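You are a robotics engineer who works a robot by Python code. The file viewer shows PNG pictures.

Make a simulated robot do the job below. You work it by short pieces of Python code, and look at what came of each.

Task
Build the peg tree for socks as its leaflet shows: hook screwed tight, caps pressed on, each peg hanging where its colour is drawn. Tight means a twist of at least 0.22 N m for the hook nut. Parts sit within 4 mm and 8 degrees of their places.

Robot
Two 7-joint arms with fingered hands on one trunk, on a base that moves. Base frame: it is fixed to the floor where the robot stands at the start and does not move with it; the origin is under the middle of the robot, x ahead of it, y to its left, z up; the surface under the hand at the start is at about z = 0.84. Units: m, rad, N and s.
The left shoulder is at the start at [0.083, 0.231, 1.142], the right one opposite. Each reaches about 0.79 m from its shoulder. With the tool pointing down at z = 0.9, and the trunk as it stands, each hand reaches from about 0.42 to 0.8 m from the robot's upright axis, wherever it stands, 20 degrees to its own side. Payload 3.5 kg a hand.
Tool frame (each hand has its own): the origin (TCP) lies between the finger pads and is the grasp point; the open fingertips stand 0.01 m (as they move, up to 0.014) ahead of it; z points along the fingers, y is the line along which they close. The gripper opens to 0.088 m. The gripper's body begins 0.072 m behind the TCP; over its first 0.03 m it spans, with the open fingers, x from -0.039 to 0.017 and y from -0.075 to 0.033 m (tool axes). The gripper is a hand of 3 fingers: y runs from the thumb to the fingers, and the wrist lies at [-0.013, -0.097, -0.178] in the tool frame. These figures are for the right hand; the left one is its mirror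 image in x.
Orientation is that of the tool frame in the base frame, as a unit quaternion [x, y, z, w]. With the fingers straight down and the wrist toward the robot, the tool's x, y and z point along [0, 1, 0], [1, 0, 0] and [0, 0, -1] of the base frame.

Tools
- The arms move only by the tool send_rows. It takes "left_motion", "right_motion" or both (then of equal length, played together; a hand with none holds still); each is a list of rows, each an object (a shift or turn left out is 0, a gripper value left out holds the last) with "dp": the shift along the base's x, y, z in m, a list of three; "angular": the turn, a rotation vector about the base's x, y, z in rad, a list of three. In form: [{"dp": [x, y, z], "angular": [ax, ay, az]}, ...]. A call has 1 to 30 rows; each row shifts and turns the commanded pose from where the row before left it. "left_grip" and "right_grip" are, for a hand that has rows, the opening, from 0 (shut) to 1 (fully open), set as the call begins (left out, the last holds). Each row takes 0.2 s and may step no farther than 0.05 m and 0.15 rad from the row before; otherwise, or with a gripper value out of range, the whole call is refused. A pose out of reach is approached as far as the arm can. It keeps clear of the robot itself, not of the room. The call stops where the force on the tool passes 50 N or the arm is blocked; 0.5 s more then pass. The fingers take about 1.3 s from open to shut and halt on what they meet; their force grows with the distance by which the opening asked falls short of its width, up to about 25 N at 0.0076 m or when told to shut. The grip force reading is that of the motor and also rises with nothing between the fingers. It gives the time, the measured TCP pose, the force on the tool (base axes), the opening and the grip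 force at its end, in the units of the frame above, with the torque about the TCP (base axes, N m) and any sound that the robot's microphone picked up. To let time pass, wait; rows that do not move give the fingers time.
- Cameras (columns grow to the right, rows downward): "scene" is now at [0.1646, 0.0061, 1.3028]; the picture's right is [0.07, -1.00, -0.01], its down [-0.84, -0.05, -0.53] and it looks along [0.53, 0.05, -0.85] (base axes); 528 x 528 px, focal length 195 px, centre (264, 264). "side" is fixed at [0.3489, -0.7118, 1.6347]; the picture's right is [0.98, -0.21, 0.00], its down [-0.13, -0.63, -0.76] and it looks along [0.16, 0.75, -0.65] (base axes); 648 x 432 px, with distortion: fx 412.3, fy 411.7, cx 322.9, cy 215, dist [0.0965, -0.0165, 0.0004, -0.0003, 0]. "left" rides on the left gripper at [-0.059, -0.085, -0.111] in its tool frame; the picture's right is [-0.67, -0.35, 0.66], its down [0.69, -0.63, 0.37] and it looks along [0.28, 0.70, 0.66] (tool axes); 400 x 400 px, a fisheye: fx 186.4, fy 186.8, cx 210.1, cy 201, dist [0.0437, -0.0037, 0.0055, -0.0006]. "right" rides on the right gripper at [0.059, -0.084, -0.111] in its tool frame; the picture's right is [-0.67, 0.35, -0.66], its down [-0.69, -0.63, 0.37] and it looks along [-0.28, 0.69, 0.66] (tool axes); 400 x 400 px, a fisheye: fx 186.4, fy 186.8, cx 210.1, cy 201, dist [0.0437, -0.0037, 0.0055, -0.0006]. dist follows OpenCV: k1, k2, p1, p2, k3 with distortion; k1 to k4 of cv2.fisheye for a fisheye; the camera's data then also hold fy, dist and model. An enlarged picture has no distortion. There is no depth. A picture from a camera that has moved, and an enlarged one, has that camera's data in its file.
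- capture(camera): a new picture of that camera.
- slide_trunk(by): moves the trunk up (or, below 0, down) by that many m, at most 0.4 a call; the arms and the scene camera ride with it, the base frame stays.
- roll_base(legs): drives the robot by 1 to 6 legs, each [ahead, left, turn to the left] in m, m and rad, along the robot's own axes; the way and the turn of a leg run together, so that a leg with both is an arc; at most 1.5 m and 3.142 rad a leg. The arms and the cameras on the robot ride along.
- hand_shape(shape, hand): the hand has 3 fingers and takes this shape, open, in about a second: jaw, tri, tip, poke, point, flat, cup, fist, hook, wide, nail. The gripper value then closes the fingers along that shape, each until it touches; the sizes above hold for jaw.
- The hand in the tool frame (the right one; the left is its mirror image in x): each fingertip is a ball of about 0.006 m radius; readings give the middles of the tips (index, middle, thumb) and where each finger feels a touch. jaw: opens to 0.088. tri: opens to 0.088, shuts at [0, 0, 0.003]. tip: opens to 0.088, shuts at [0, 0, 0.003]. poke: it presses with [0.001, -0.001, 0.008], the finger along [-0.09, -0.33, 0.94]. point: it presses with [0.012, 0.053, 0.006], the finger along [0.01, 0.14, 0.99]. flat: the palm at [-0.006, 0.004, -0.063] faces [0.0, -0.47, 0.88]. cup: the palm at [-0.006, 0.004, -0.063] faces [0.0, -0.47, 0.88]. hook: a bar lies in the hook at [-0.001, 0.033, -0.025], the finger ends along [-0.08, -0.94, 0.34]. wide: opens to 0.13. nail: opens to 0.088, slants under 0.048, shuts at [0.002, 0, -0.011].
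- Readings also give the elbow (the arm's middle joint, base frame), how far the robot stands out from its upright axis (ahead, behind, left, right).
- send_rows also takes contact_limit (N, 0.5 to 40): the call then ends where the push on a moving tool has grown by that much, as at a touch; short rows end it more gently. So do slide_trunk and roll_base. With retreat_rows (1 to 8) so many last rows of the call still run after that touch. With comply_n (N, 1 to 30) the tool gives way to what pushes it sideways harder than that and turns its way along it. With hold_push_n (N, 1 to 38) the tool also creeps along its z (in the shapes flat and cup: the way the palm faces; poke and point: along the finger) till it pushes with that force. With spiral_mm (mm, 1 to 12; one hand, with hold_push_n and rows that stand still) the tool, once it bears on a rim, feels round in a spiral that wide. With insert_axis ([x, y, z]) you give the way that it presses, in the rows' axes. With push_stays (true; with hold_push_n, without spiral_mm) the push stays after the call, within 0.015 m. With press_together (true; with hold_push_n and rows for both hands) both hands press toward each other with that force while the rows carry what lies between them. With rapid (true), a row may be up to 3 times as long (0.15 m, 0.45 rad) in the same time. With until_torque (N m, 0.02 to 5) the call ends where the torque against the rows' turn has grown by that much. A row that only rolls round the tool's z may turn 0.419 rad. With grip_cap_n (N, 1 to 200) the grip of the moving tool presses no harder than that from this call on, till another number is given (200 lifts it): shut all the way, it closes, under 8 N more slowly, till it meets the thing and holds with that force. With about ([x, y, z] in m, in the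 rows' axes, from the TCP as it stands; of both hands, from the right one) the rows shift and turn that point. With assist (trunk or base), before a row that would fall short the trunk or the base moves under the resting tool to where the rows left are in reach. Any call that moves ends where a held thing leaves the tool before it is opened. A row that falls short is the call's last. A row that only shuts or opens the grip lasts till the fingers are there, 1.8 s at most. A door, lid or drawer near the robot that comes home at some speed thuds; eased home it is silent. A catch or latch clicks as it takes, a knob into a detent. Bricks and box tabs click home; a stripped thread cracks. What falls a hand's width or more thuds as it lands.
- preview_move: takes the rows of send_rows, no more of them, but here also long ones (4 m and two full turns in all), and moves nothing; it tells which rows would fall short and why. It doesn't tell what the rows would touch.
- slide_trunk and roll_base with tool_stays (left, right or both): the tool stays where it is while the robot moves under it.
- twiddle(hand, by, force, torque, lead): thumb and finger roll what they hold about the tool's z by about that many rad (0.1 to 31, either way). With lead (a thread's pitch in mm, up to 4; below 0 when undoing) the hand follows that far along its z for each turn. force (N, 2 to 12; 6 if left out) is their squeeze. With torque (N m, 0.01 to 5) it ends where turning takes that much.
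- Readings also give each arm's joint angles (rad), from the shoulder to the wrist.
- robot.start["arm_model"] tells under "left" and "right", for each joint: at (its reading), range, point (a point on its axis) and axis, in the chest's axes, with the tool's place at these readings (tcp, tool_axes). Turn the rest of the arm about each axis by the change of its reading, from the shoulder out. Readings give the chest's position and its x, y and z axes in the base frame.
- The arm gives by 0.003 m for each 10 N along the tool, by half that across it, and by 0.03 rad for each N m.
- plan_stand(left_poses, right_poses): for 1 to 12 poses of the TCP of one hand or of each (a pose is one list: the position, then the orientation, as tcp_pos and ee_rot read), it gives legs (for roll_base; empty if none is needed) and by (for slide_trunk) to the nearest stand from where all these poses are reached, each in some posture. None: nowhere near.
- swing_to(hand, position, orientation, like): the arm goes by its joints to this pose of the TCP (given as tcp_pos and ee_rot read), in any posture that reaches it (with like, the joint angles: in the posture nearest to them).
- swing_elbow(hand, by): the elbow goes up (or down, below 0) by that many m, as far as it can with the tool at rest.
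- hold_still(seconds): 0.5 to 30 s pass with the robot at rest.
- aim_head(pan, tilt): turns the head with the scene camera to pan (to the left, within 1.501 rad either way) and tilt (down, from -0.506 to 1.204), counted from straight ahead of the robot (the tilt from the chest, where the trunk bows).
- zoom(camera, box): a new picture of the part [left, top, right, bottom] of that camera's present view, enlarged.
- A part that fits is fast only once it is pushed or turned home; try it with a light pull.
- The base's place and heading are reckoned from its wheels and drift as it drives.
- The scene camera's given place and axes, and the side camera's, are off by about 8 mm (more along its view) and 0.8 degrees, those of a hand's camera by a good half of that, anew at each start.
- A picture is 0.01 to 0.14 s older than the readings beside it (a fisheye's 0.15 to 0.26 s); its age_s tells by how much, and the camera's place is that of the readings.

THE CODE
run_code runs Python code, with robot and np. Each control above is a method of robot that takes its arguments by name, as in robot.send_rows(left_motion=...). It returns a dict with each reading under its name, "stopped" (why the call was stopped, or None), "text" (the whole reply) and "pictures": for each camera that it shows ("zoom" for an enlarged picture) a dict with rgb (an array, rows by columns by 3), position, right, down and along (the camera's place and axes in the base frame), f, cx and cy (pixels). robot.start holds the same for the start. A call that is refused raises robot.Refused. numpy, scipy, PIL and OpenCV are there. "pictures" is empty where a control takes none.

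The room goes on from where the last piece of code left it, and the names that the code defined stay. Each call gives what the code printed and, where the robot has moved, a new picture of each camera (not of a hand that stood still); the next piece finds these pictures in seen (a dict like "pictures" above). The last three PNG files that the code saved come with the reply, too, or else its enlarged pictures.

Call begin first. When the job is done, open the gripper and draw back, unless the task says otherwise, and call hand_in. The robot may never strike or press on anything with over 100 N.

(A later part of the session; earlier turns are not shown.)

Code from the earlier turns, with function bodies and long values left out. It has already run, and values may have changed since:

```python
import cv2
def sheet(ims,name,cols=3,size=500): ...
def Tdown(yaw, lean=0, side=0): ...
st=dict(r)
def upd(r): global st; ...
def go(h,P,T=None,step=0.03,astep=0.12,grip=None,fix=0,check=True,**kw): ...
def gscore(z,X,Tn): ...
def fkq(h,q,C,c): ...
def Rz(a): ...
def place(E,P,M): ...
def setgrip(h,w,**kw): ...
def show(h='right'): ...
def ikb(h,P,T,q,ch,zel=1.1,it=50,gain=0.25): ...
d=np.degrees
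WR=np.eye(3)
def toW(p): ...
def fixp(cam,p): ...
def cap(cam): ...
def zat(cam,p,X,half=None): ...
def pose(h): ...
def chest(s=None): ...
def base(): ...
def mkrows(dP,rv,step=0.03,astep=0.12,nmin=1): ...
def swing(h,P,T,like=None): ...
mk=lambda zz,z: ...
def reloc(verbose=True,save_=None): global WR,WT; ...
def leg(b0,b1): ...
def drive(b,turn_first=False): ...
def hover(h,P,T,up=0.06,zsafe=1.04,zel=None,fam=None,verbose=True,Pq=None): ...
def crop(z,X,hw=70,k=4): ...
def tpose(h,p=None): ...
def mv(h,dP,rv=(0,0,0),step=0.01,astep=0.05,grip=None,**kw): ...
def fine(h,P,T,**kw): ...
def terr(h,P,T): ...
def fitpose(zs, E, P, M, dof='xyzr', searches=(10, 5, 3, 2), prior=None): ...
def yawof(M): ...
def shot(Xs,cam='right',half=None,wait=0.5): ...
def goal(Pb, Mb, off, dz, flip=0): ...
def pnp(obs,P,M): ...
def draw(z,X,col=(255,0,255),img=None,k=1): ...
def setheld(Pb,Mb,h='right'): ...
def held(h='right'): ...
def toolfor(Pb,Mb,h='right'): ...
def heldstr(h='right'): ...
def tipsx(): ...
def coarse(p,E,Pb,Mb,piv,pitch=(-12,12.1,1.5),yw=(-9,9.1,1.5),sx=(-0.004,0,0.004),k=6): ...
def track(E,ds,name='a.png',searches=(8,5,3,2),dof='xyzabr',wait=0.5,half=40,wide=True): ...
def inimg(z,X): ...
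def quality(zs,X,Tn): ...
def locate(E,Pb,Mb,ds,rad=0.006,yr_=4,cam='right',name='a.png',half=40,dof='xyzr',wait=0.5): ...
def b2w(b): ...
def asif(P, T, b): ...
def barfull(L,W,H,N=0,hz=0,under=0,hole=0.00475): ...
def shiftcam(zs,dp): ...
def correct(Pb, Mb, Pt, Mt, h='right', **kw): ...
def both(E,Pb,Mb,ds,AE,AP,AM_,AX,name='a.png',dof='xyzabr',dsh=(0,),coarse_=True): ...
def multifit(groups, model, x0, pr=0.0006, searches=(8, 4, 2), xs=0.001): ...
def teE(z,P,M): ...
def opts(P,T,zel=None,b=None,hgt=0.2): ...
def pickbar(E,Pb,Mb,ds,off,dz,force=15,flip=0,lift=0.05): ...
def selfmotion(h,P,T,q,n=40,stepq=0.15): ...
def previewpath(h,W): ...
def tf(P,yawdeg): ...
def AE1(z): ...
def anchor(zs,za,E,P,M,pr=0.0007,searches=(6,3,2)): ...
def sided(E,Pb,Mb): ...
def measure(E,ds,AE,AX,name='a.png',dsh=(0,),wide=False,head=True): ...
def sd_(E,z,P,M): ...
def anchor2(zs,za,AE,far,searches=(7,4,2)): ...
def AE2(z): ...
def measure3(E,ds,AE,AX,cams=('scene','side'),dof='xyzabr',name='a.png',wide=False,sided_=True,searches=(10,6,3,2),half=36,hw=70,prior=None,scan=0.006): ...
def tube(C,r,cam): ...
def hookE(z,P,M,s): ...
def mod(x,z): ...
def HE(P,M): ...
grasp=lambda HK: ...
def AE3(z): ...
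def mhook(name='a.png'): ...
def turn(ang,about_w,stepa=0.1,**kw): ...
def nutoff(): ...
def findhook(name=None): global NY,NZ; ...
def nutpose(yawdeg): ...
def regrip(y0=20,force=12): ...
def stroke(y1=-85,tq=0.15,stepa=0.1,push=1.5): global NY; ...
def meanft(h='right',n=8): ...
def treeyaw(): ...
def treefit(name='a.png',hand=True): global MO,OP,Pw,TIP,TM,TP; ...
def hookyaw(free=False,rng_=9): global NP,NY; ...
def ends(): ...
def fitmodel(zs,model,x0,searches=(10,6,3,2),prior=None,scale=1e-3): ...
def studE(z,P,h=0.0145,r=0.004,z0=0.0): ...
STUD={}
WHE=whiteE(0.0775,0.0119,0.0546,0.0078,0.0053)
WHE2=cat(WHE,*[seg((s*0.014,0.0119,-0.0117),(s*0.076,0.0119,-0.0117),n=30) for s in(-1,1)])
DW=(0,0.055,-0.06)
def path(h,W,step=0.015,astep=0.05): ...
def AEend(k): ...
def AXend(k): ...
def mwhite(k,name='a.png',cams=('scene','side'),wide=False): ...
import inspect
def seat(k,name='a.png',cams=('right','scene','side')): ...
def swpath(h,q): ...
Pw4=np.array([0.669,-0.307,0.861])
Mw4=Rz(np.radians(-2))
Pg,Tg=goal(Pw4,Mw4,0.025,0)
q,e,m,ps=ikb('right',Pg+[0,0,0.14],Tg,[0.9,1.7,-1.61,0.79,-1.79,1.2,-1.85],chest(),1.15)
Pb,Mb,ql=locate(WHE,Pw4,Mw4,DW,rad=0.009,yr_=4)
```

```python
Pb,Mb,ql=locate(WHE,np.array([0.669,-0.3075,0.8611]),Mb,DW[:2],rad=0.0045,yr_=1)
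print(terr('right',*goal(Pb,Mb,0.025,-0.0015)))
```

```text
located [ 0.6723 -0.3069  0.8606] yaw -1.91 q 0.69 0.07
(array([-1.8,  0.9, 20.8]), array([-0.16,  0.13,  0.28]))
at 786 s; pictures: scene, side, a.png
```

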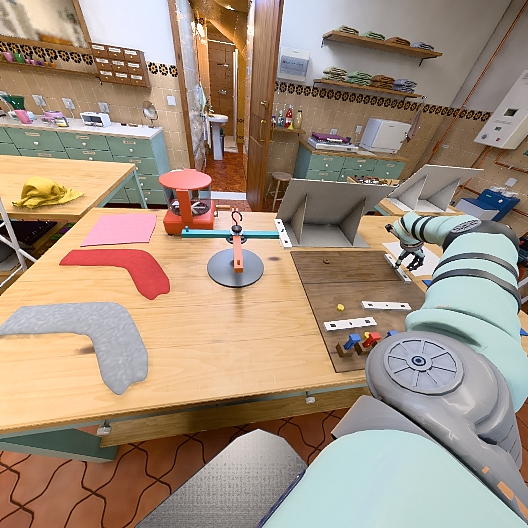

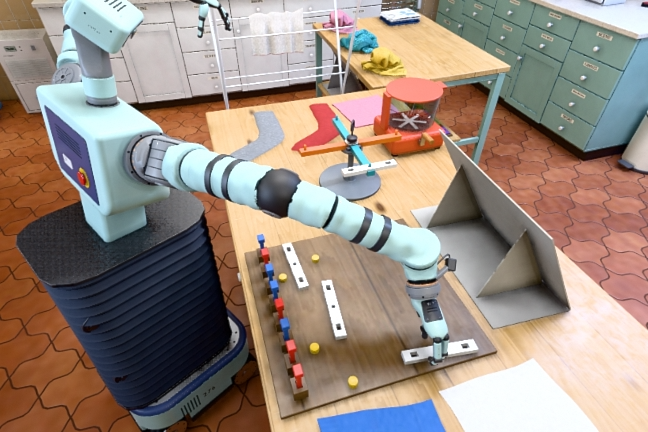

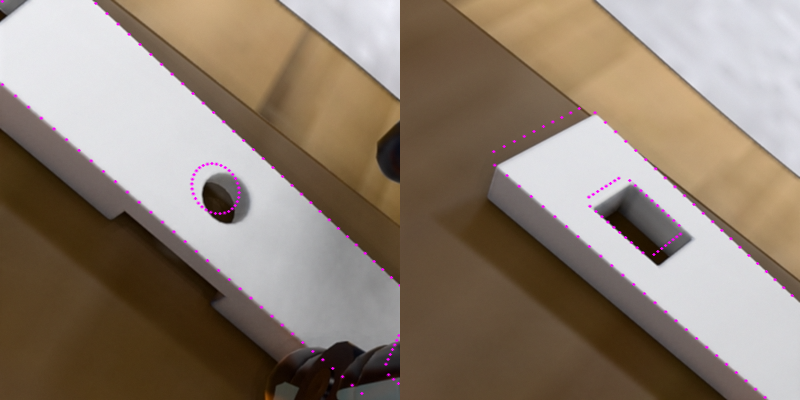

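```python
def locate(E,Pb,Mb,ds,rad=0.006,yr_=4,cam='right',name='a.png',half=40,dof='xyzr',wait=0.5):
    if wait: upd(robot.hold_still(seconds=wait))
    p=cap(cam); Ee=E(p) if callable(E) else E; Ee=(Ee[0][::2],Ee[1][::2]); g=np.arange(-rad,rad+1e-9,0.0015)
    G=[(Pb+[a,b,0],Rz(np.radians(t))@Mb) for a in g for b in g for t in np.arange(-yr_,yr_+0.01,1.0)]
    XX=[place(Ee,*x) for x in G]; s=gscore(p,np.vstack([x[0] for x in XX]),np.vstack([x[1] for x in XX])).reshape(len(G),-1).mean(1)
    zs=[zat(cam,p,G[s.argmax()][0]+d_*G[s.argmax()][1][:,0],half) for d_ in ds]
    Q=lambda r:quality(zs,*place(E(zs[0]) if callable(E) else E,r[0],r[1]))
    res=[fitpose(zs,E,*x,dof,searches=(8,5,3,2)) for x in [G[i] for i in np.argsort(-s)[:3]]+[(Pb,Mb)]]
    b=max(res,key=Q)
    res+=[fitpose(zs,E,b[0]+t*b[1][:,0],b[1],dof,searches=(5,3,2)) for t in(-0.006,-0.004,-0.002,0.002,0.004,0.006)]
    ql=[Q(r) for r in res]; Pb,Mb,info=res[int(np.argmax(ql))]
    print('located',Pb,'yaw %.2f'%d(yawof(Mb)),'q',max(ql),info['med'])
    if name: sheet([draw(z,place(E(z) if callable(E) else E,Pb,Mb)[0]) for z in zs],name,cols=4)
    return Pb,Mb,max(ql)
pickbar(WHE,np.array([0.669,-0.3072,0.861]),Mb,DW[:2],0.025,-0.0015,force=13)
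track(WHE2,DW); show()
```

```text
located [ 0.6687 -0.309   0.862 ] yaw -1.87 q 0.97 0.19
at grasp (array([ 1.4,  1.2, -0.8]), array([ 0.44,  0.08, -0.1 ]))
(5.4 13.9 3.1) (-9.6 15.4 3.2) (0.1 -17.5 2.0) gf 12.3
held off [24.2 -1.1 -0.9] rot [ 0.61  2.02 -0.38] {'inl': 0.21, 'n': 193, 'med': 0.39} at [ 0.6693 -0.3082  0.91  ] tilt [ 1.97 -1.01] yaw -2.24
tcp [0.6386, -0.3122, 0.9102] F [0.3, -0.9, -0.1] Tq [0.0, 0.05, 0.02] w 0.0184 gf 13.0 tips [[0.0054, 0.0139, 0.0031], [-0.0096, 0.0154, 0.0032], [-0.0004, -0.0174, 0.0026]] q [1.124, 1.806, -1.749, 0.85, -1.843, 1.297, -1.927] elbow [0.3738, -0.1052, 1.1752] stop None
   left_mean force: [-0.16, -0.26, 0.19]
   right_mean force: [0.2, -0.06, -0.23]
   right_touch: [[0.0047, 0.011, 0.0033], [-0.0093, 0.0109, 0.0025], [-0.0003, -0.0128, 0.002]]
at 794 s; pictures: scene, right, side, a.png
```

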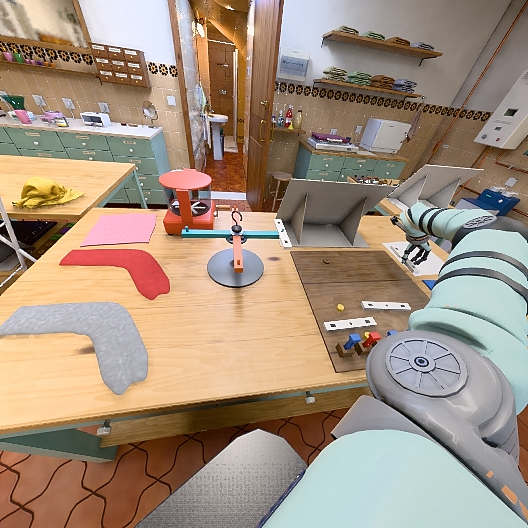

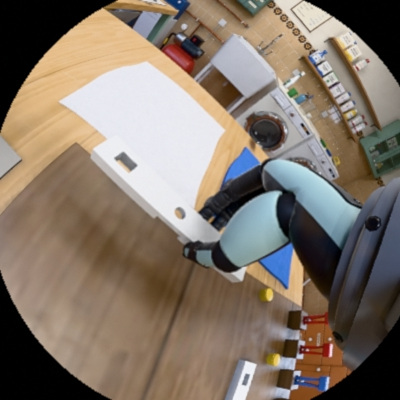

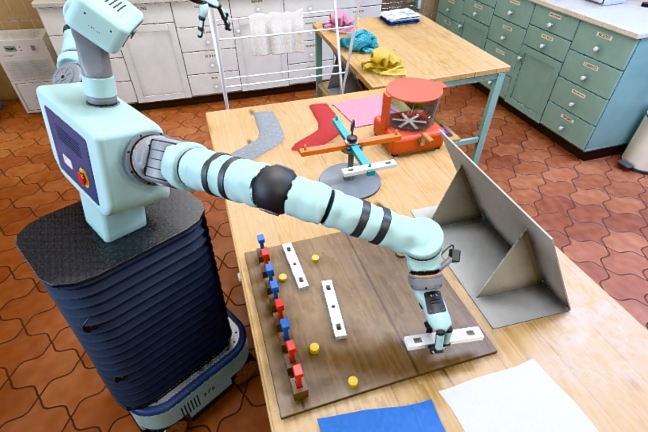

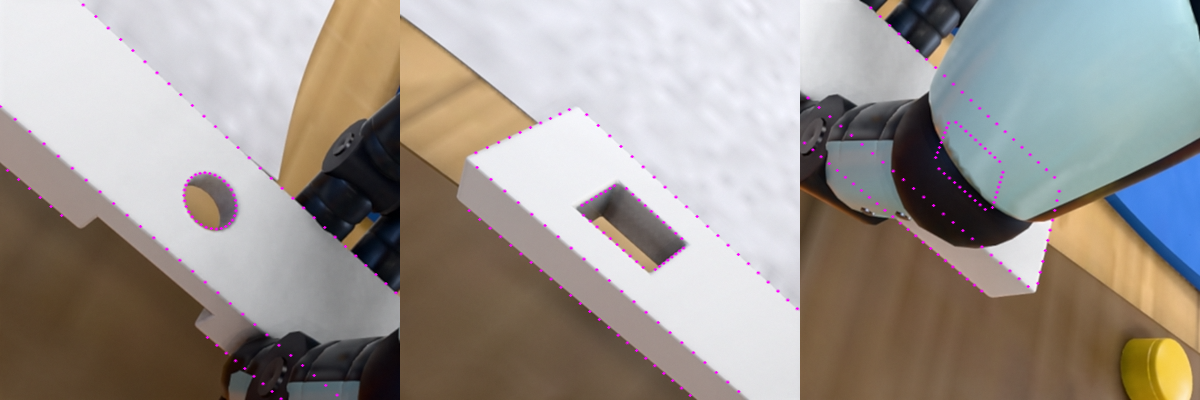

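```python
W=[tf((0.66,-0.30,0.99),-88),tf((0.66,-0.12,1.05),-60),tf((0.69,0.06,1.08),-35),tf((0.76,0.25,1.09),-5),tf(STUD['far']+[0,0,0.085],4.2)]
print(previewpath('right',W))
for P,T in W: print(np.round(P,3)); opts(P,T,zel=1.15)
```

```text
every row is in reach
[ 0.636 -0.302  0.988]
   0.56 [ 1.18  2.   -1.55  1.05 -2.08  1.45 -2.01] [ 0.34 -0.13  1.21]
   0.56 [ 1.24  2.   -1.6   1.05  1.89 -1.45  1.96] [ 0.34 -0.13  1.21]
   0.54 [ 0.33  2.03 -0.86  1.02  2.05 -1.36  1.93] [ 0.35 -0.12  1.22]
   0.36 [ 1.64  1.05  1.93  1.04 -1.63 -1.11  0.74] [0.48 0.05 1.16]
[ 0.64  -0.133  1.048]
   0.41 [ 1.47  2.16 -1.41  1.66  1.79 -1.7   2.03] [ 0.3  -0.14  1.23]
   0.38 [ 1.13  2.18 -1.16  1.65 -2.25  1.59 -2.08] [ 0.3  -0.13  1.25]
   0.38 [ 1.1   2.19 -1.14  1.65  1.84 -1.58  2.01] [ 0.3  -0.13  1.25]
[0.677 0.039 1.078]
   0.67 [ 1.74  1.89 -1.42  1.74  1.82 -1.83  1.98] [ 0.37 -0.1   1.22]
   0.53 [-0.18  2.04  0.41  1.63  1.89 -1.68  1.93] [ 0.36 -0.09  1.24]
   0.39 [ 1.81  1.89 -1.49  1.74 -2.47  1.82 -2.31] [ 0.37 -0.1   1.22]
[0.759 0.226 1.088]
   0.76 [ 1.88  1.39 -1.52  1.29  1.79 -1.5   1.44] [0.45 0.02 1.23]
   0.49 [ 2.06  1.38 -1.81  1.29 -2.07  1.38 -2.51] [0.44 0.02 1.25]
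[0.805 0.315 1.072]
   0.59 [ 1.86  1.03 -1.53  0.79  1.84 -1.34  1.08] [0.48 0.12 1.21]
   0.23 [ 1.98  1.02 -1.84  0.79 -1.79  1.22 -2.77] [0.47 0.13 1.23]
at 794 s; pictures: scene, side
```

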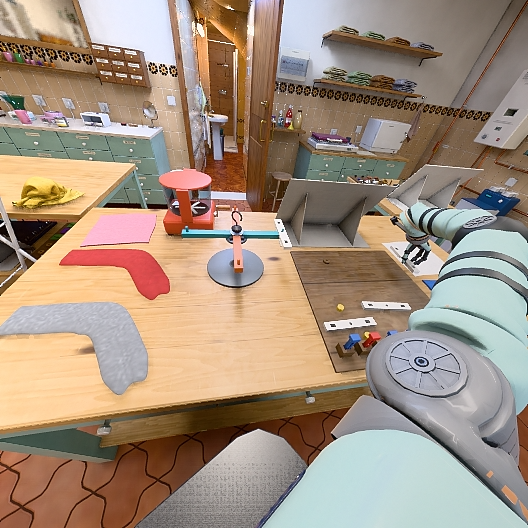

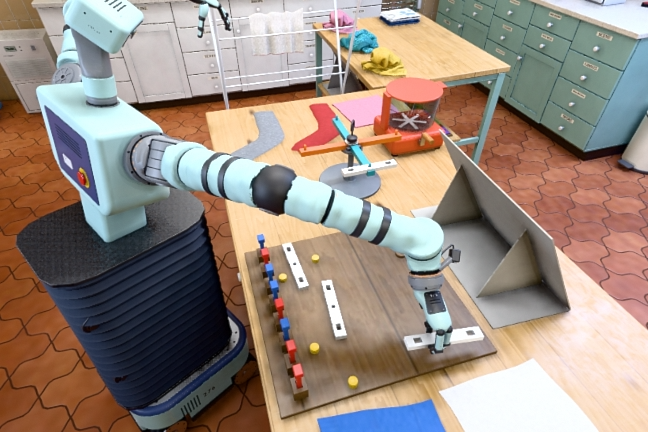

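```python
path('right',W,step=0.015)
k='far'; Mt=Rz(ends()[k][1]); print(d(ends()[k][1]), held()[0], d(yawof(held()[1])))
show()
```

```text
q [1.239, 2.007, -1.602, 1.054, -2.084, 1.447, -2.012] elbow z 1.2163
   q [1.379, 2.168, -1.347, 1.656, -2.339, 1.655, -2.128] elbow z 1.2392
   q [1.415, 1.901, -1.082, 1.747, -2.461, 1.834, -2.316] elbow z 1.2185
   q [1.649, 1.388, -1.145, 1.323, -2.44, 1.669, -2.669] elbow z 1.1949
   q [1.73, 1.03, -1.19, 0.826, -2.342, 1.485, -2.882] elbow z 1.1861
94.21202834765042 [0.8018 0.3408 1.0746] 94.56832433190507
tcp [0.8019, 0.3115, 1.0743] F [-0.3, -0.4, -0.9] Tq [0.02, -0.04, 0.03] w 0.0181 gf 13.1 tips [[0.0054, 0.0139, 0.0031], [-0.008, 0.0144, 0.0024], [0.001, -0.017, 0.0031]] q [1.73, 1.03, -1.19, 0.826, -2.342, 1.485, -2.882] elbow [0.4762, 0.1162, 1.1861] stop None
   right_touch: [[0.0048, 0.0102, 0.0029], [-0.0078, 0.0098, 0.0026], [0.0016, -0.0134, 0.0032]]
   right joints allow a turn about the tool's z of: [0.524, 0.0]
at 807 s; pictures: scene, right, side
```

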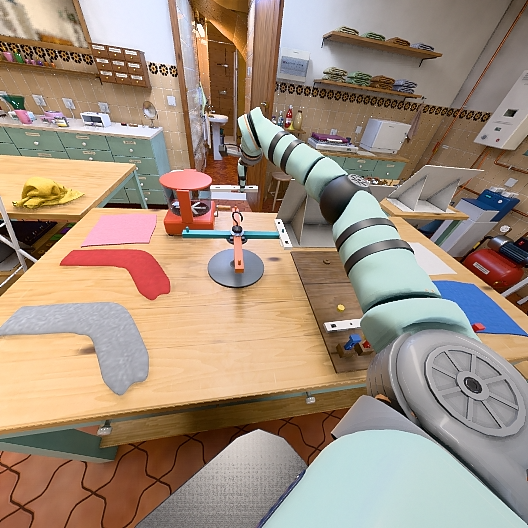

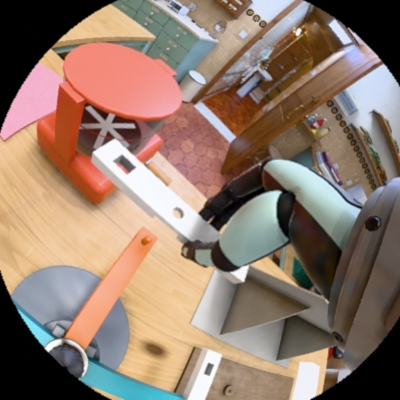

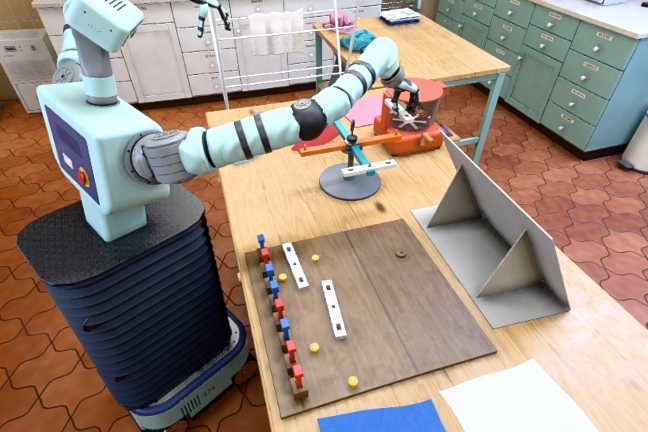

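```python
upd(robot.swing_elbow(hand='right',by=0.035)); show()
go('right',*toolfor(STUD[k]+[0,0,0.048],Mt),step=0.01); show()
Pb,Mb=mwhite(k,wide=True)
```

```text
tcp [0.8032, 0.3123, 1.0738] F [0.0, -0.1, -0.7] Tq [-0.01, -0.03, -0.02] w 0.0172 gf 13.3 tips [[0.0054, 0.0139, 0.0031], [-0.008, 0.0144, 0.0024], [0.001, -0.017, 0.0031]] q [1.897, 1.052, -1.607, 0.824, -1.991, 1.318, -2.796] elbow [0.4692, 0.1166, 1.2182] stop None
   right_touch: [[0.0049, 0.0113, 0.0029], [-0.0082, 0.0108, 0.0029], [0.0017, -0.0127, 0.0027]]
tcp [0.8028, 0.3103, 1.0334] F [-0.4, -0.2, -0.8] Tq [-0.03, -0.02, 0.01] w 0.0172 gf 13.2 tips [[0.0054, 0.0139, 0.0031], [-0.008, 0.0144, 0.0024], [0.001, -0.017, 0.0031]] q [1.826, 1.077, -1.602, 0.909, -2.018, 1.236, -2.69] elbow [0.4715, 0.107, 1.2026] stop None
   right_touch: [[0.0049, 0.0112, 0.0036], [-0.0081, 0.0094, 0.003], [0.0016, -0.0139, 0.003]]
   right joints allow a turn about the tool's z of: [0.698, -0.175]
anchor [-0.7  1.3 -0.7] 0.27 scene [-0.5  1.5 -0.9] 0.77 side [-0.1 -0.  -0.1] 0.98 
  held off [25.8 -1.1 -0.8] rot [-0.28  3.34  0.69] q 0.13 [0.93, 0.66] dh [0.3 1.  1.1] | at [0.8012 0.3401 1.0344] tilt [-1.08  1.22] yaw 95.45
  rel [-1.   1.5 45.6]
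at 810 s; pictures: scene, right, side, a.png
```

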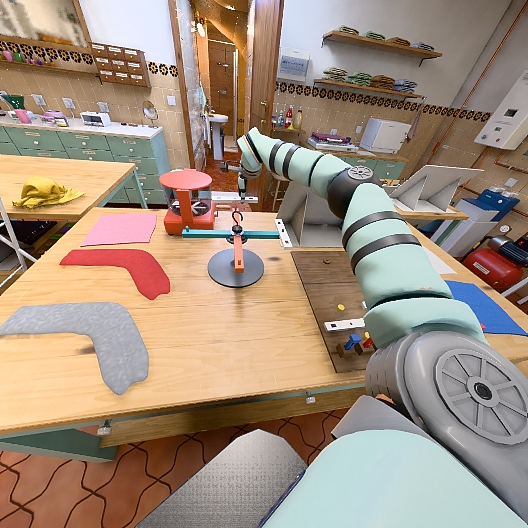

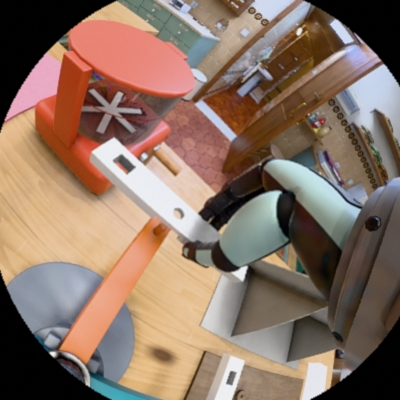

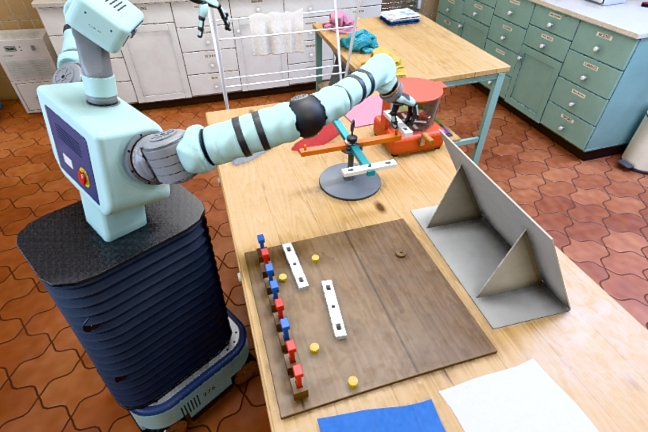

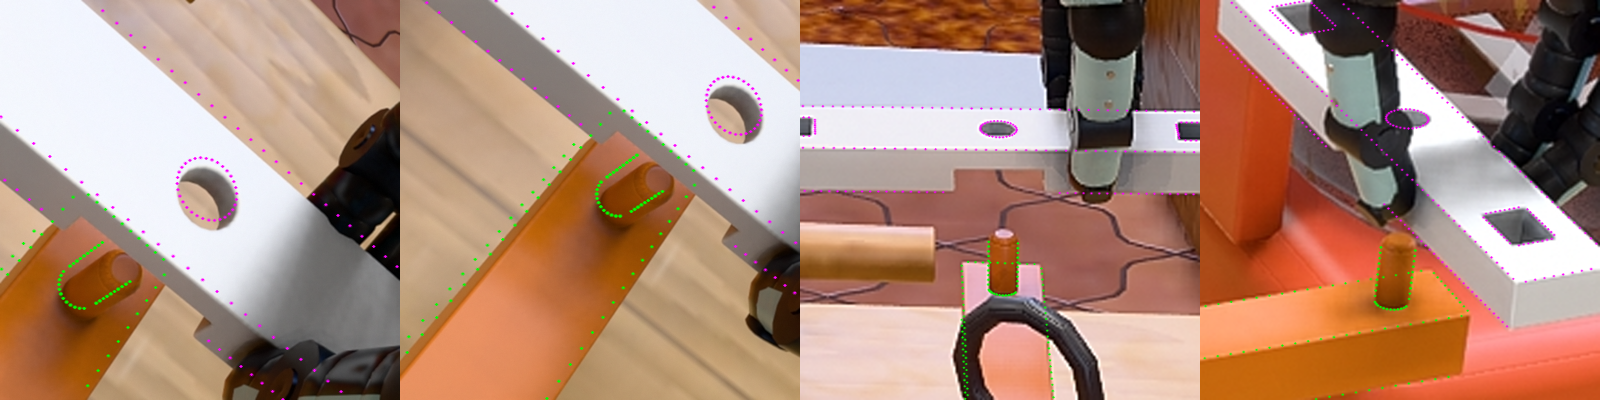

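```python
def m2(k,name='a.png',E=WHE2):
    upd(robot.hold_still(seconds=0.5)); Pb,Mb=held(); AE=AEend(k); zc=[]; s=''
    for cam in('scene','side'):
        z=zat(cam,cap(cam),(Pb+STUD[k])/2); d2,q2=anchor2([z],[z],AE,True); s+=f' {cam} {np.round(d2*1e3,1)} {q2}'; zc.append(z)
    Es=sided(E,Pb,Mb); g=np.arange(-0.003,0.0031,0.001)
    G=[Pb+[a,b,c] for a in g for b in g for c in g]
    P0=G[int(np.argmax([sum(gscore(z,*place(Es(z),P,Mb)).mean() for z in zc) for P in G]))]
    Pb,Mb,info=fitpose(zc,Es,P0,Mb,'xyzabr',searches=(4,3,2)); X=lambda z:place(Es(z),Pb,Mb)
    print(s,'q',[float(quality([z],*X(z))) for z in zc],'rel',np.round((Pb-STUD[k])*1e3,1),'tilt',np.round(np.degrees(Mb[:2,2]),2),'yaw',round(d(yawof(Mb)),2))
    zh=zat('right',cap('right'),(Pb+STUD[k])/2,36)
    dr=lambda z:draw(z,AE(z)[0],(0,255,0),draw(z,X(z)[0]))
    sheet([zh['rgb']]+[cv2.resize(dr(crop(z,(STUD[k]+Pb)/2,90,3)),(400,400)) for z in zc],name,cols=4)
    return Pb,Mb
correct(Pb,Mb,STUD[k]+[0,0,0.029],Mt,step=0.004,contact_limit=3); print(st['stopped'])
Pb,Mb=m2(k)
```

```text
None
 scene [-0.5  1.5 -0.8] 0.77 side [-0.3  0.1 -0.2] 0.87 q [0.95, 0.83] rel [ 1.8 -0.2 29.1] tilt [-0.33  0.31] yaw 92.87
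at 812 s; pictures: scene, right, side, a.png
```

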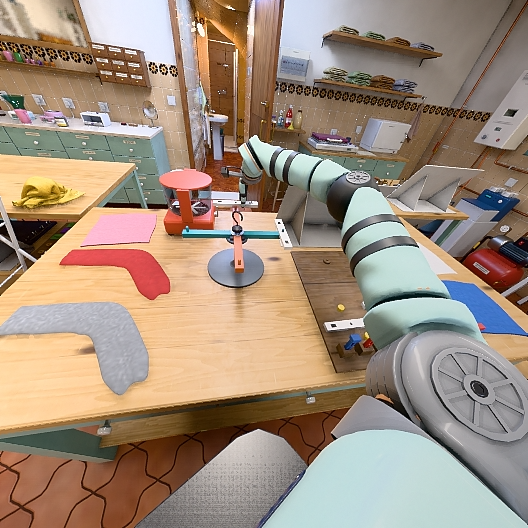

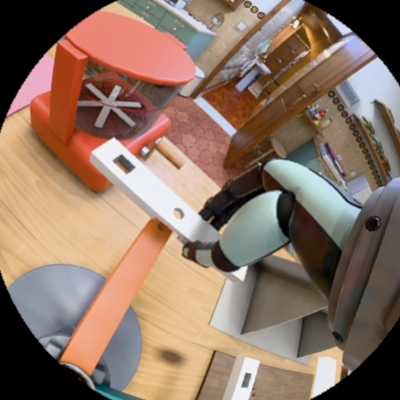

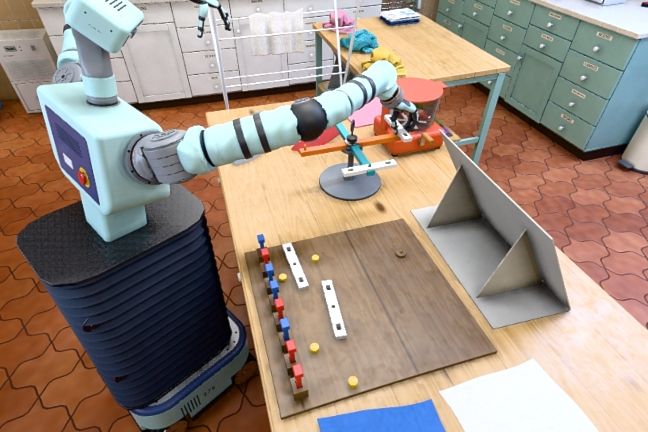

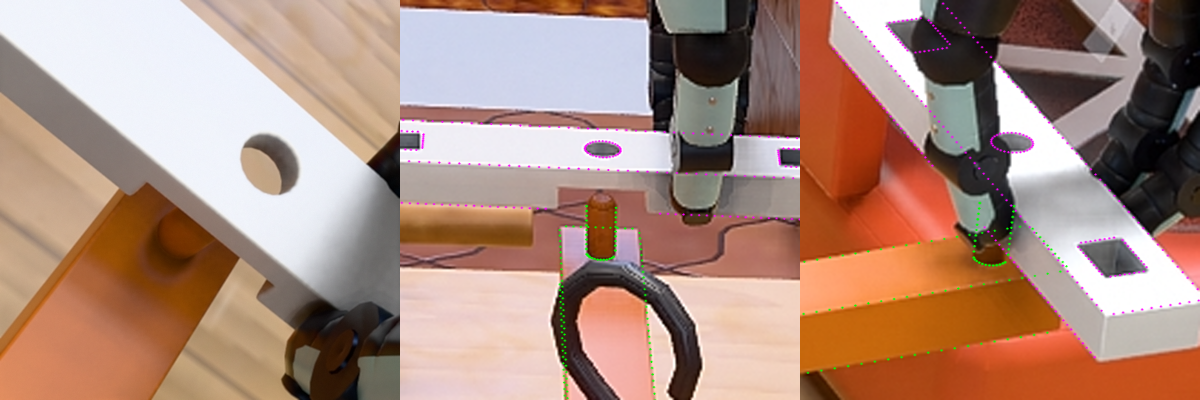

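```python
P0=tpose('right')[0]
correct(Pb,Mb,STUD[k]+[0.0003,0,0.0265],Mt,step=0.001,contact_limit=2.5); print(st['stopped'],np.round((tpose('right')[0]-P0)*1e3,1))
Pb,Mb=m2(k)
```

```text
None [ 0.  -0.6 -2.2]
 scene [-0.4  1.4 -0.8] 0.78 side [ 0.3 -0.2 -0. ] 0.82 q [0.93, 0.85] rel [ 1.3  0.4 25.6] tilt [0.01 0.38] yaw 94.12
at 813 s; pictures: scene, right, side, a.png
```

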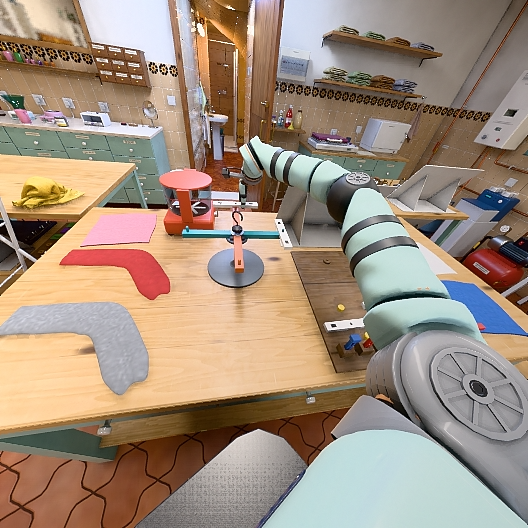

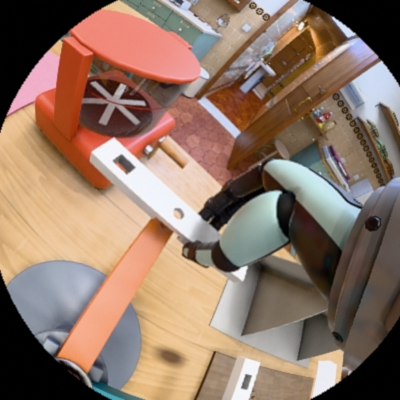

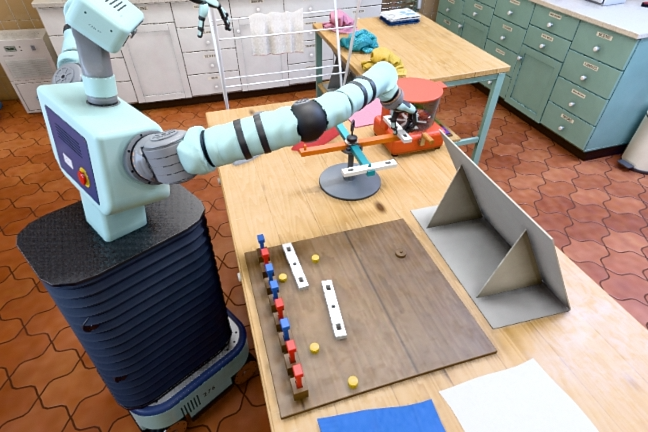

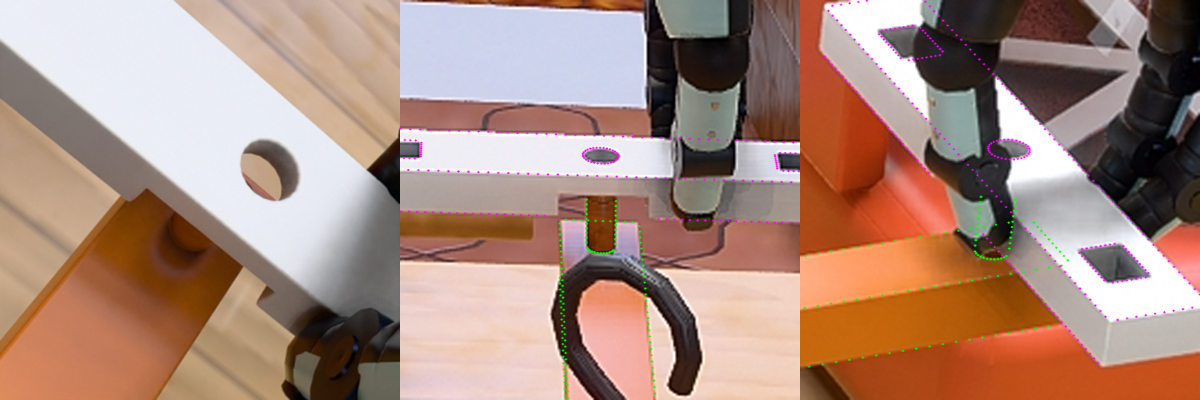

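```python
P0=pose('right')[0]
mv('right',(-0.0008,-0.0002,-0.001),step=0.001,contact_limit=2.5)
r=mv('right',(0,0,-0.018),step=0.0015,contact_limit=2.5); print(r['stopped']); 
print(np.round((pose('right')[0]-P0)*1e3,1)); show()
Pb,Mb=m2(k)
```

```text
stopped in row 12 (right hand): the force on the tool changed by as much as was asked; the commanded pose now lies on the row's line, as far along as the tool got
[ -1.2  -0.1 -14.4]
tcp [0.8003, 0.3075, 0.9992] F [0.8, 0.3, 0.1] Tq [-0.03, -0.01, -0.01] w 0.0173 gf 13.0 tips [[0.0057, 0.0137, 0.0037], [-0.0084, 0.0152, 0.003], [0.0015, -0.0173, 0.0019]] q [1.758, 1.089, -1.59, 0.946, -2.009, 1.176, -2.623] elbow [0.4756, 0.0998, 1.1872] stop stopped in row 12 (right hand): the force on the tool changed by as much as was asked; the commanded pose now lies on the row's line, as far along as the tool got
   right_touch: [[0.0054, 0.0111, 0.0038], [-0.0083, 0.0117, 0.0035], [0.001, -0.0129, 0.0033]]
   right joints allow a turn about the tool's z of: [0.698, -0.175]
 scene [-0.1  1.3 -0.2] 0.6 side [-0.2 -0.  -0.2] 0.73 q [0.97, 0.68] rel [-1.7 -0.1 11. ] tilt [0.63 1.82] yaw 91.24
at 817 s; pictures: scene, right, side, a.png
```

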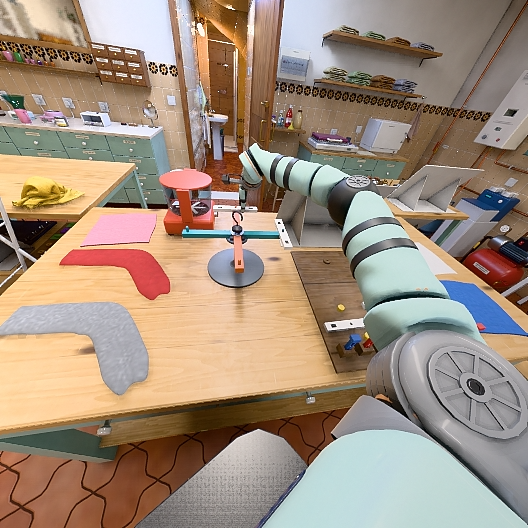

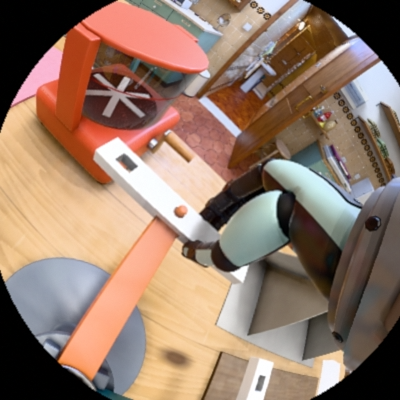

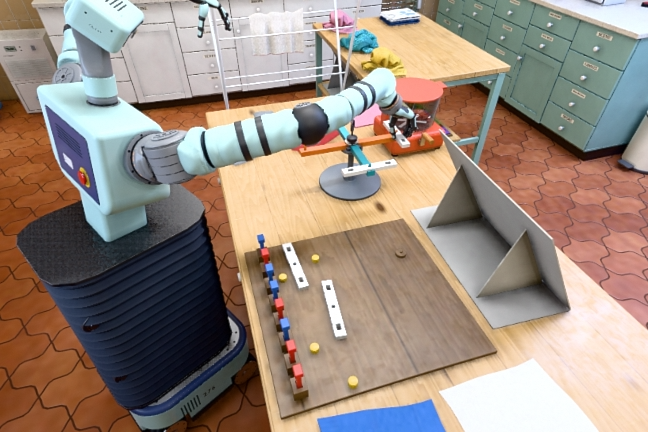

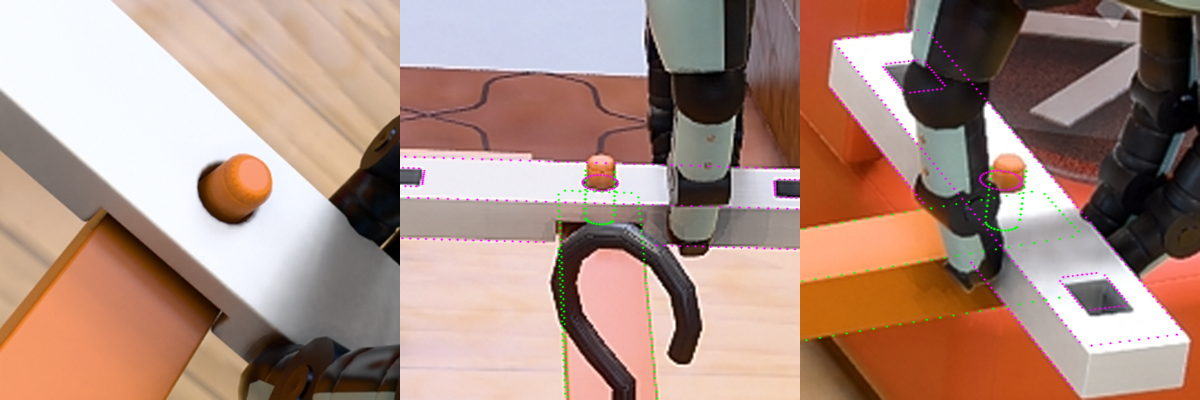

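```python
P0=pose('right')[0]
r=mv('right',(0.0004,0,0),(0,0,np.radians(2.2)),step=0.001,astep=0.01,contact_limit=2.5,about=list(WR.T@(STUD[k]-tpose('right')[0])*[1,1,0])); print(r['stopped']); show()
r=mv('right',(0,0,-0.005),step=0.001,contact_limit=2.5); print(r['stopped']); 
print(np.round((pose('right')[0]-P0)*1e3,1)); show()
Pb,Mb=m2(k)
```

```text
None
tcp [0.8025, 0.3073, 0.9996] F [0.1, -0.2, 0.1] Tq [0.0, -0.02, -0.04] w 0.0171 gf 13.0 tips [[0.004, 0.013, 0.0031], [-0.0089, 0.0137, 0.0028], [0.0011, -0.017, 0.0032]] q [1.745, 1.087, -1.571, 0.923, -1.97, 1.159, -2.691] elbow [0.4745, 0.0995, 1.1882] stop None
   right_touch: [[0.0038, 0.0109, 0.0031], [-0.0081, 0.0099, 0.0028], [0.0, -0.0129, 0.0028]]
   right joints allow a turn about the tool's z of: [0.698, -0.175]
None
[ 1.9  0.5 -5.7]
tcp [0.8022, 0.3081, 0.9935] F [0.7, -0.1, 0.2] Tq [-0.01, -0.05, -0.03] w 0.0171 gf 13.2 tips [[0.004, 0.013, 0.0031], [-0.0089, 0.0137, 0.0028], [0.0005, -0.0171, 0.003]] q [1.737, 1.084, -1.569, 0.922, -1.972, 1.148, -2.683] elbow [0.4752, 0.1, 1.1828] stop None
   right_touch: [[0.004, 0.0112, 0.0034], [-0.0081, 0.0098, 0.0027], [0.0002, -0.0133, 0.0031]]
   right joints allow a turn about the tool's z of: [0.698, -0.175]
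 scene [-1.   1.2 -1.9] 0.61 side [ 1.4 -0.5  0.2] 0.7 q [0.62, 0.56] rel [1.5 0.  4.4] tilt [-0.99 -0.79] yaw 96.41
at 820 s; pictures: scene, right, side, a.png
```

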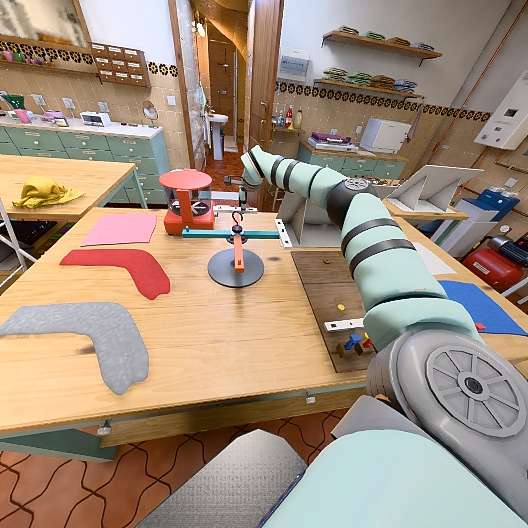

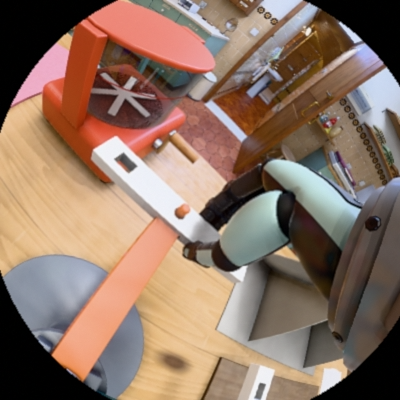

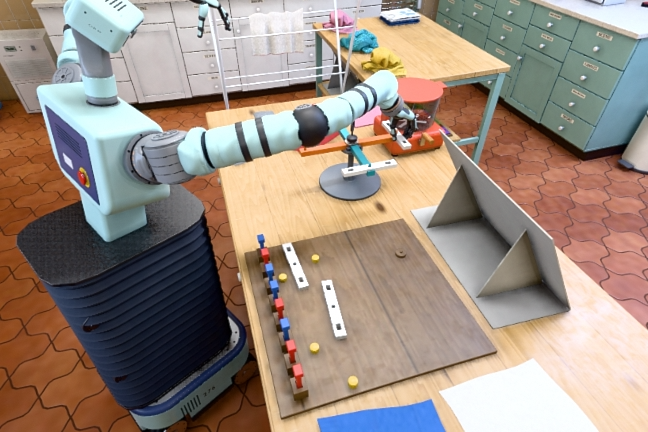

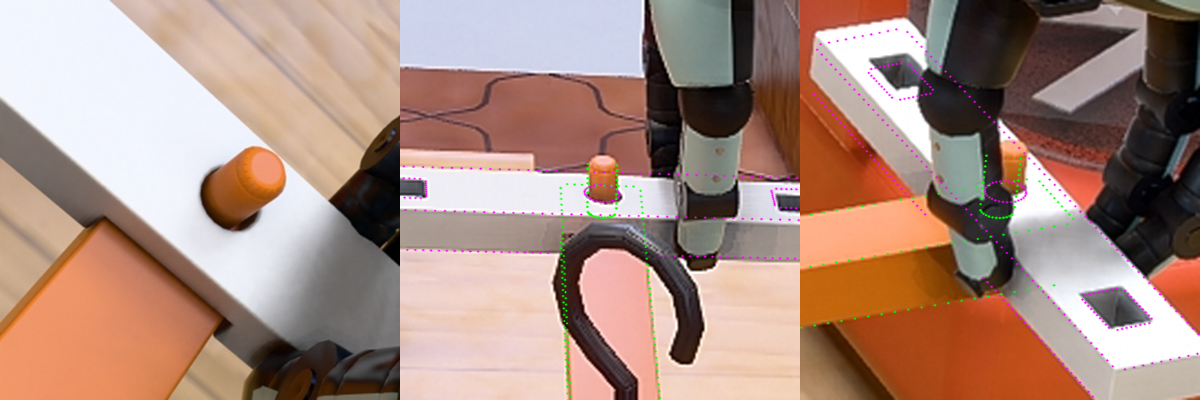

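```python
setgrip('right',0.036); show()
mv('right',(0,0,0.035),step=0.006,contact_limit=3); print(st['stopped'])
seat('far')
```

```text
tcp [0.8021, 0.308, 0.9934] F [0.2, -0.4, -0.8] Tq [0.0, 0.01, 0.0] w 0.0325 gf 0.0 tips [[0.0053, 0.0236, 0.0039], [-0.0088, 0.024, 0.0043], [0.0002, -0.0249, 0.0029]] q [1.737, 1.082, -1.569, 0.922, -1.972, 1.148, -2.683] elbow [0.4752, 0.1, 1.1828] stop None
   left_mean force: [-0.07, -0.11, 0.13]
   right_mean force: [0.04, -0.03, 0.14]
   right joints allow a turn about the tool's z of: [0.698, -0.175]
None
at 824 s; pictures: scene, right, side, a.png
```

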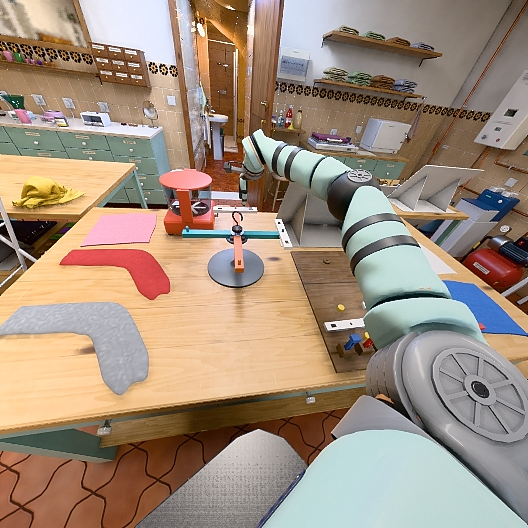

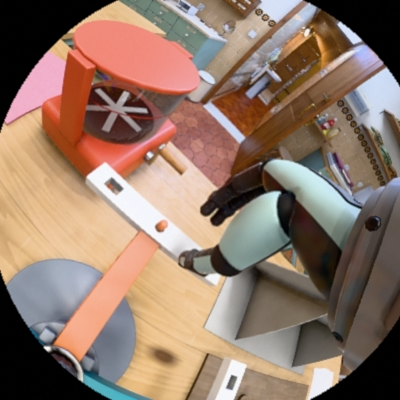

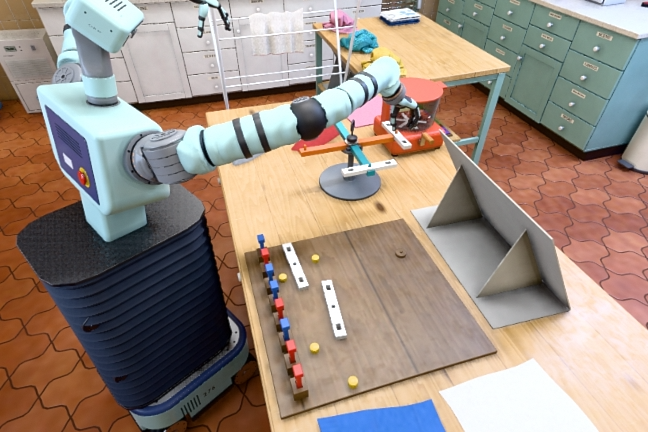

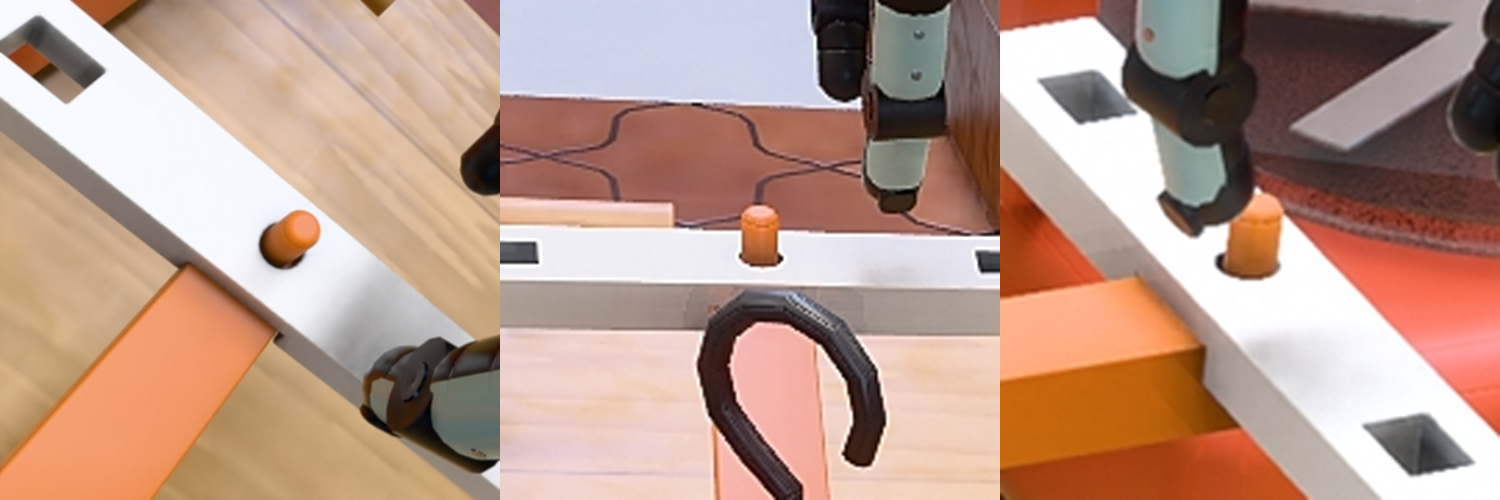

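```python
P,T=pose('right')
W=[(P+[0,0,0.045],Tdown(np.radians(-3))),((0.75,0.2,1.10),Tdown(np.radians(-15))),((0.66,0.02,1.08),Tdown(np.radians(-40)))]
path('right',W,step=0.02)
Pw2=np.array([0.475,-0.155,0.861]); Mw2=Rz(np.radians(88+180))
Pg,Tg=goal(Pw2,Mw2,0.025,0); print(d(yawof(Tg))+90)
q,e,m,ps=ikb('right',Pg+[0,0,0.16],Tg,[1.0,1.98,-1.63,1.53,-1.52,1.83,-0.45],chest(),1.15); print(q,e,m)
swpath('right',q)
```

```text
q [1.925, 1.005, -1.672, 0.785, -2.056, 1.395, -2.695] elbow z 1.2243
   q [2.073, 1.419, -1.778, 1.326, -2.227, 1.588, -2.454] elbow z 1.2531
   q [2.15, 1.937, -1.822, 1.768, -2.553, 1.955, -2.342] elbow z 1.2251
-1.9999999999999716
[ 0.6249  2.2621 -1.0429  1.5143 -1.6755  2.3513 -0.8028] 3.236828524569469e-16 0.30350358748947714
[0.657 0.017 1.081] toolz [-0. -0. -1.] elbow [ 0.36 -0.11  1.22]
[ 0.628 -0.017  1.035] toolz [-0.08  0.18 -0.98] elbow [ 0.34 -0.12  1.22]
[ 0.594 -0.05   1.005] toolz [-0.07  0.3  -0.95] elbow [ 0.33 -0.13  1.22]
[ 0.56  -0.082  0.992] toolz [-0.01  0.32 -0.95] elbow [ 0.31 -0.13  1.23]
[ 0.527 -0.107  0.992] toolz [ 0.05  0.27 -0.96] elbow [ 0.3  -0.13  1.24]
[ 0.499 -0.124  1.003] toolz [ 0.06  0.15 -0.99] elbow [ 0.3  -0.12  1.26]
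[ 0.476 -0.13   1.021] toolz [ 0. -0. -1.] elbow [ 0.3  -0.11  1.28]
at 830 s; pictures: scene, right, side
```

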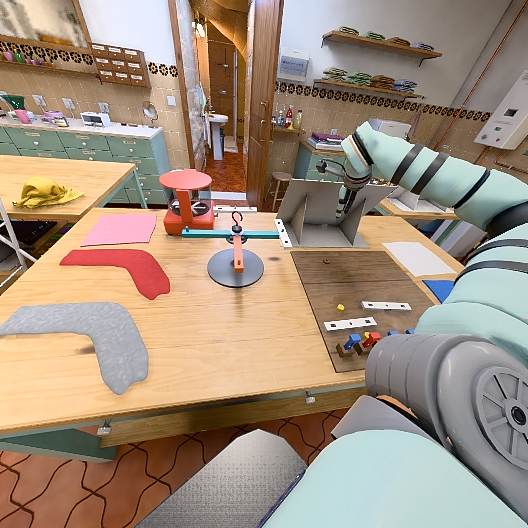

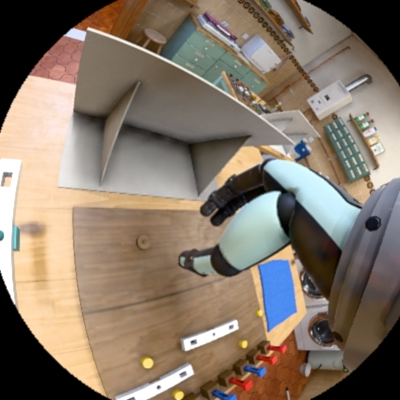

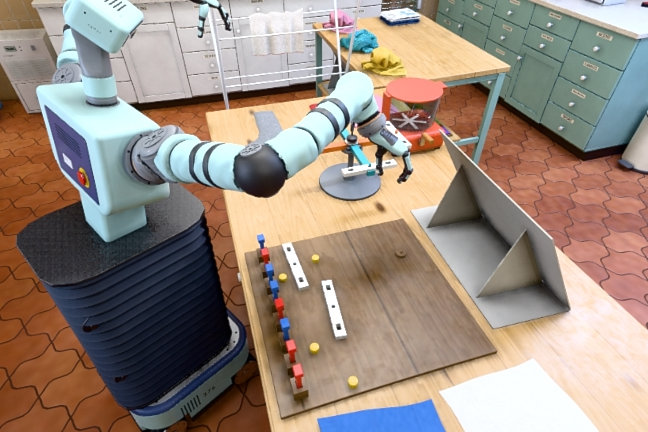

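```python
q,e,m,ps=ikb('right',Pg+[0,0,0.15],Tg,[1.0,1.98,-1.63,1.53,-1.52,1.83,-0.45],chest(),1.15,it=12,gain=0.03); print(q,e,m)
swing('right',Pg+[0,0,0.15],Tg,q); show()
setgrip('right',0.038)
go('right',Pg+[0,0,0.055],Tg,step=0.015); show()
Pb,Mb,ql=locate(WHE,Pw2,Mw2,DW,rad=0.015,yr_=5)
```

```text
[ 0.9979  2.2051 -1.2811  1.5347 -1.8888  2.4779 -0.8078] 2.7755575615628914e-17 0.3605531258616992
tcp [0.4717, -0.1335, 1.0108] F [0.1, 0.1, -0.7] Tq [0.0, 0.01, 0.0] w 0.0331 gf 0.0 tips [[0.0046, 0.0244, 0.0044], [-0.0088, 0.024, 0.0043], [0.0002, -0.0249, 0.0029]] q [0.958, 2.22, -1.258, 1.541, -1.857, 2.454, -0.801] elbow [0.2846, -0.1307, 1.2634] stop None
tcp [0.471, -0.1335, 0.9164] F [0.5, -0.8, -0.1] Tq [0.01, -0.02, 0.01] w 0.0353 gf 0.2 tips [[0.0046, 0.0244, 0.0044], [-0.0107, 0.0253, 0.0049], [0.0007, -0.0264, 0.0033]] q [0.995, 2.1, -1.496, 1.569, -1.618, 2.039, -0.539] elbow [0.314, -0.1295, 1.2306] stop None
   right joints allow a turn about the tool's z of: [2.793, -2.443]
located [ 0.4827 -0.1529  0.8625] yaw -91.53 q 0.9 0.09
at 835 s; pictures: scene, right, side, a.png
```

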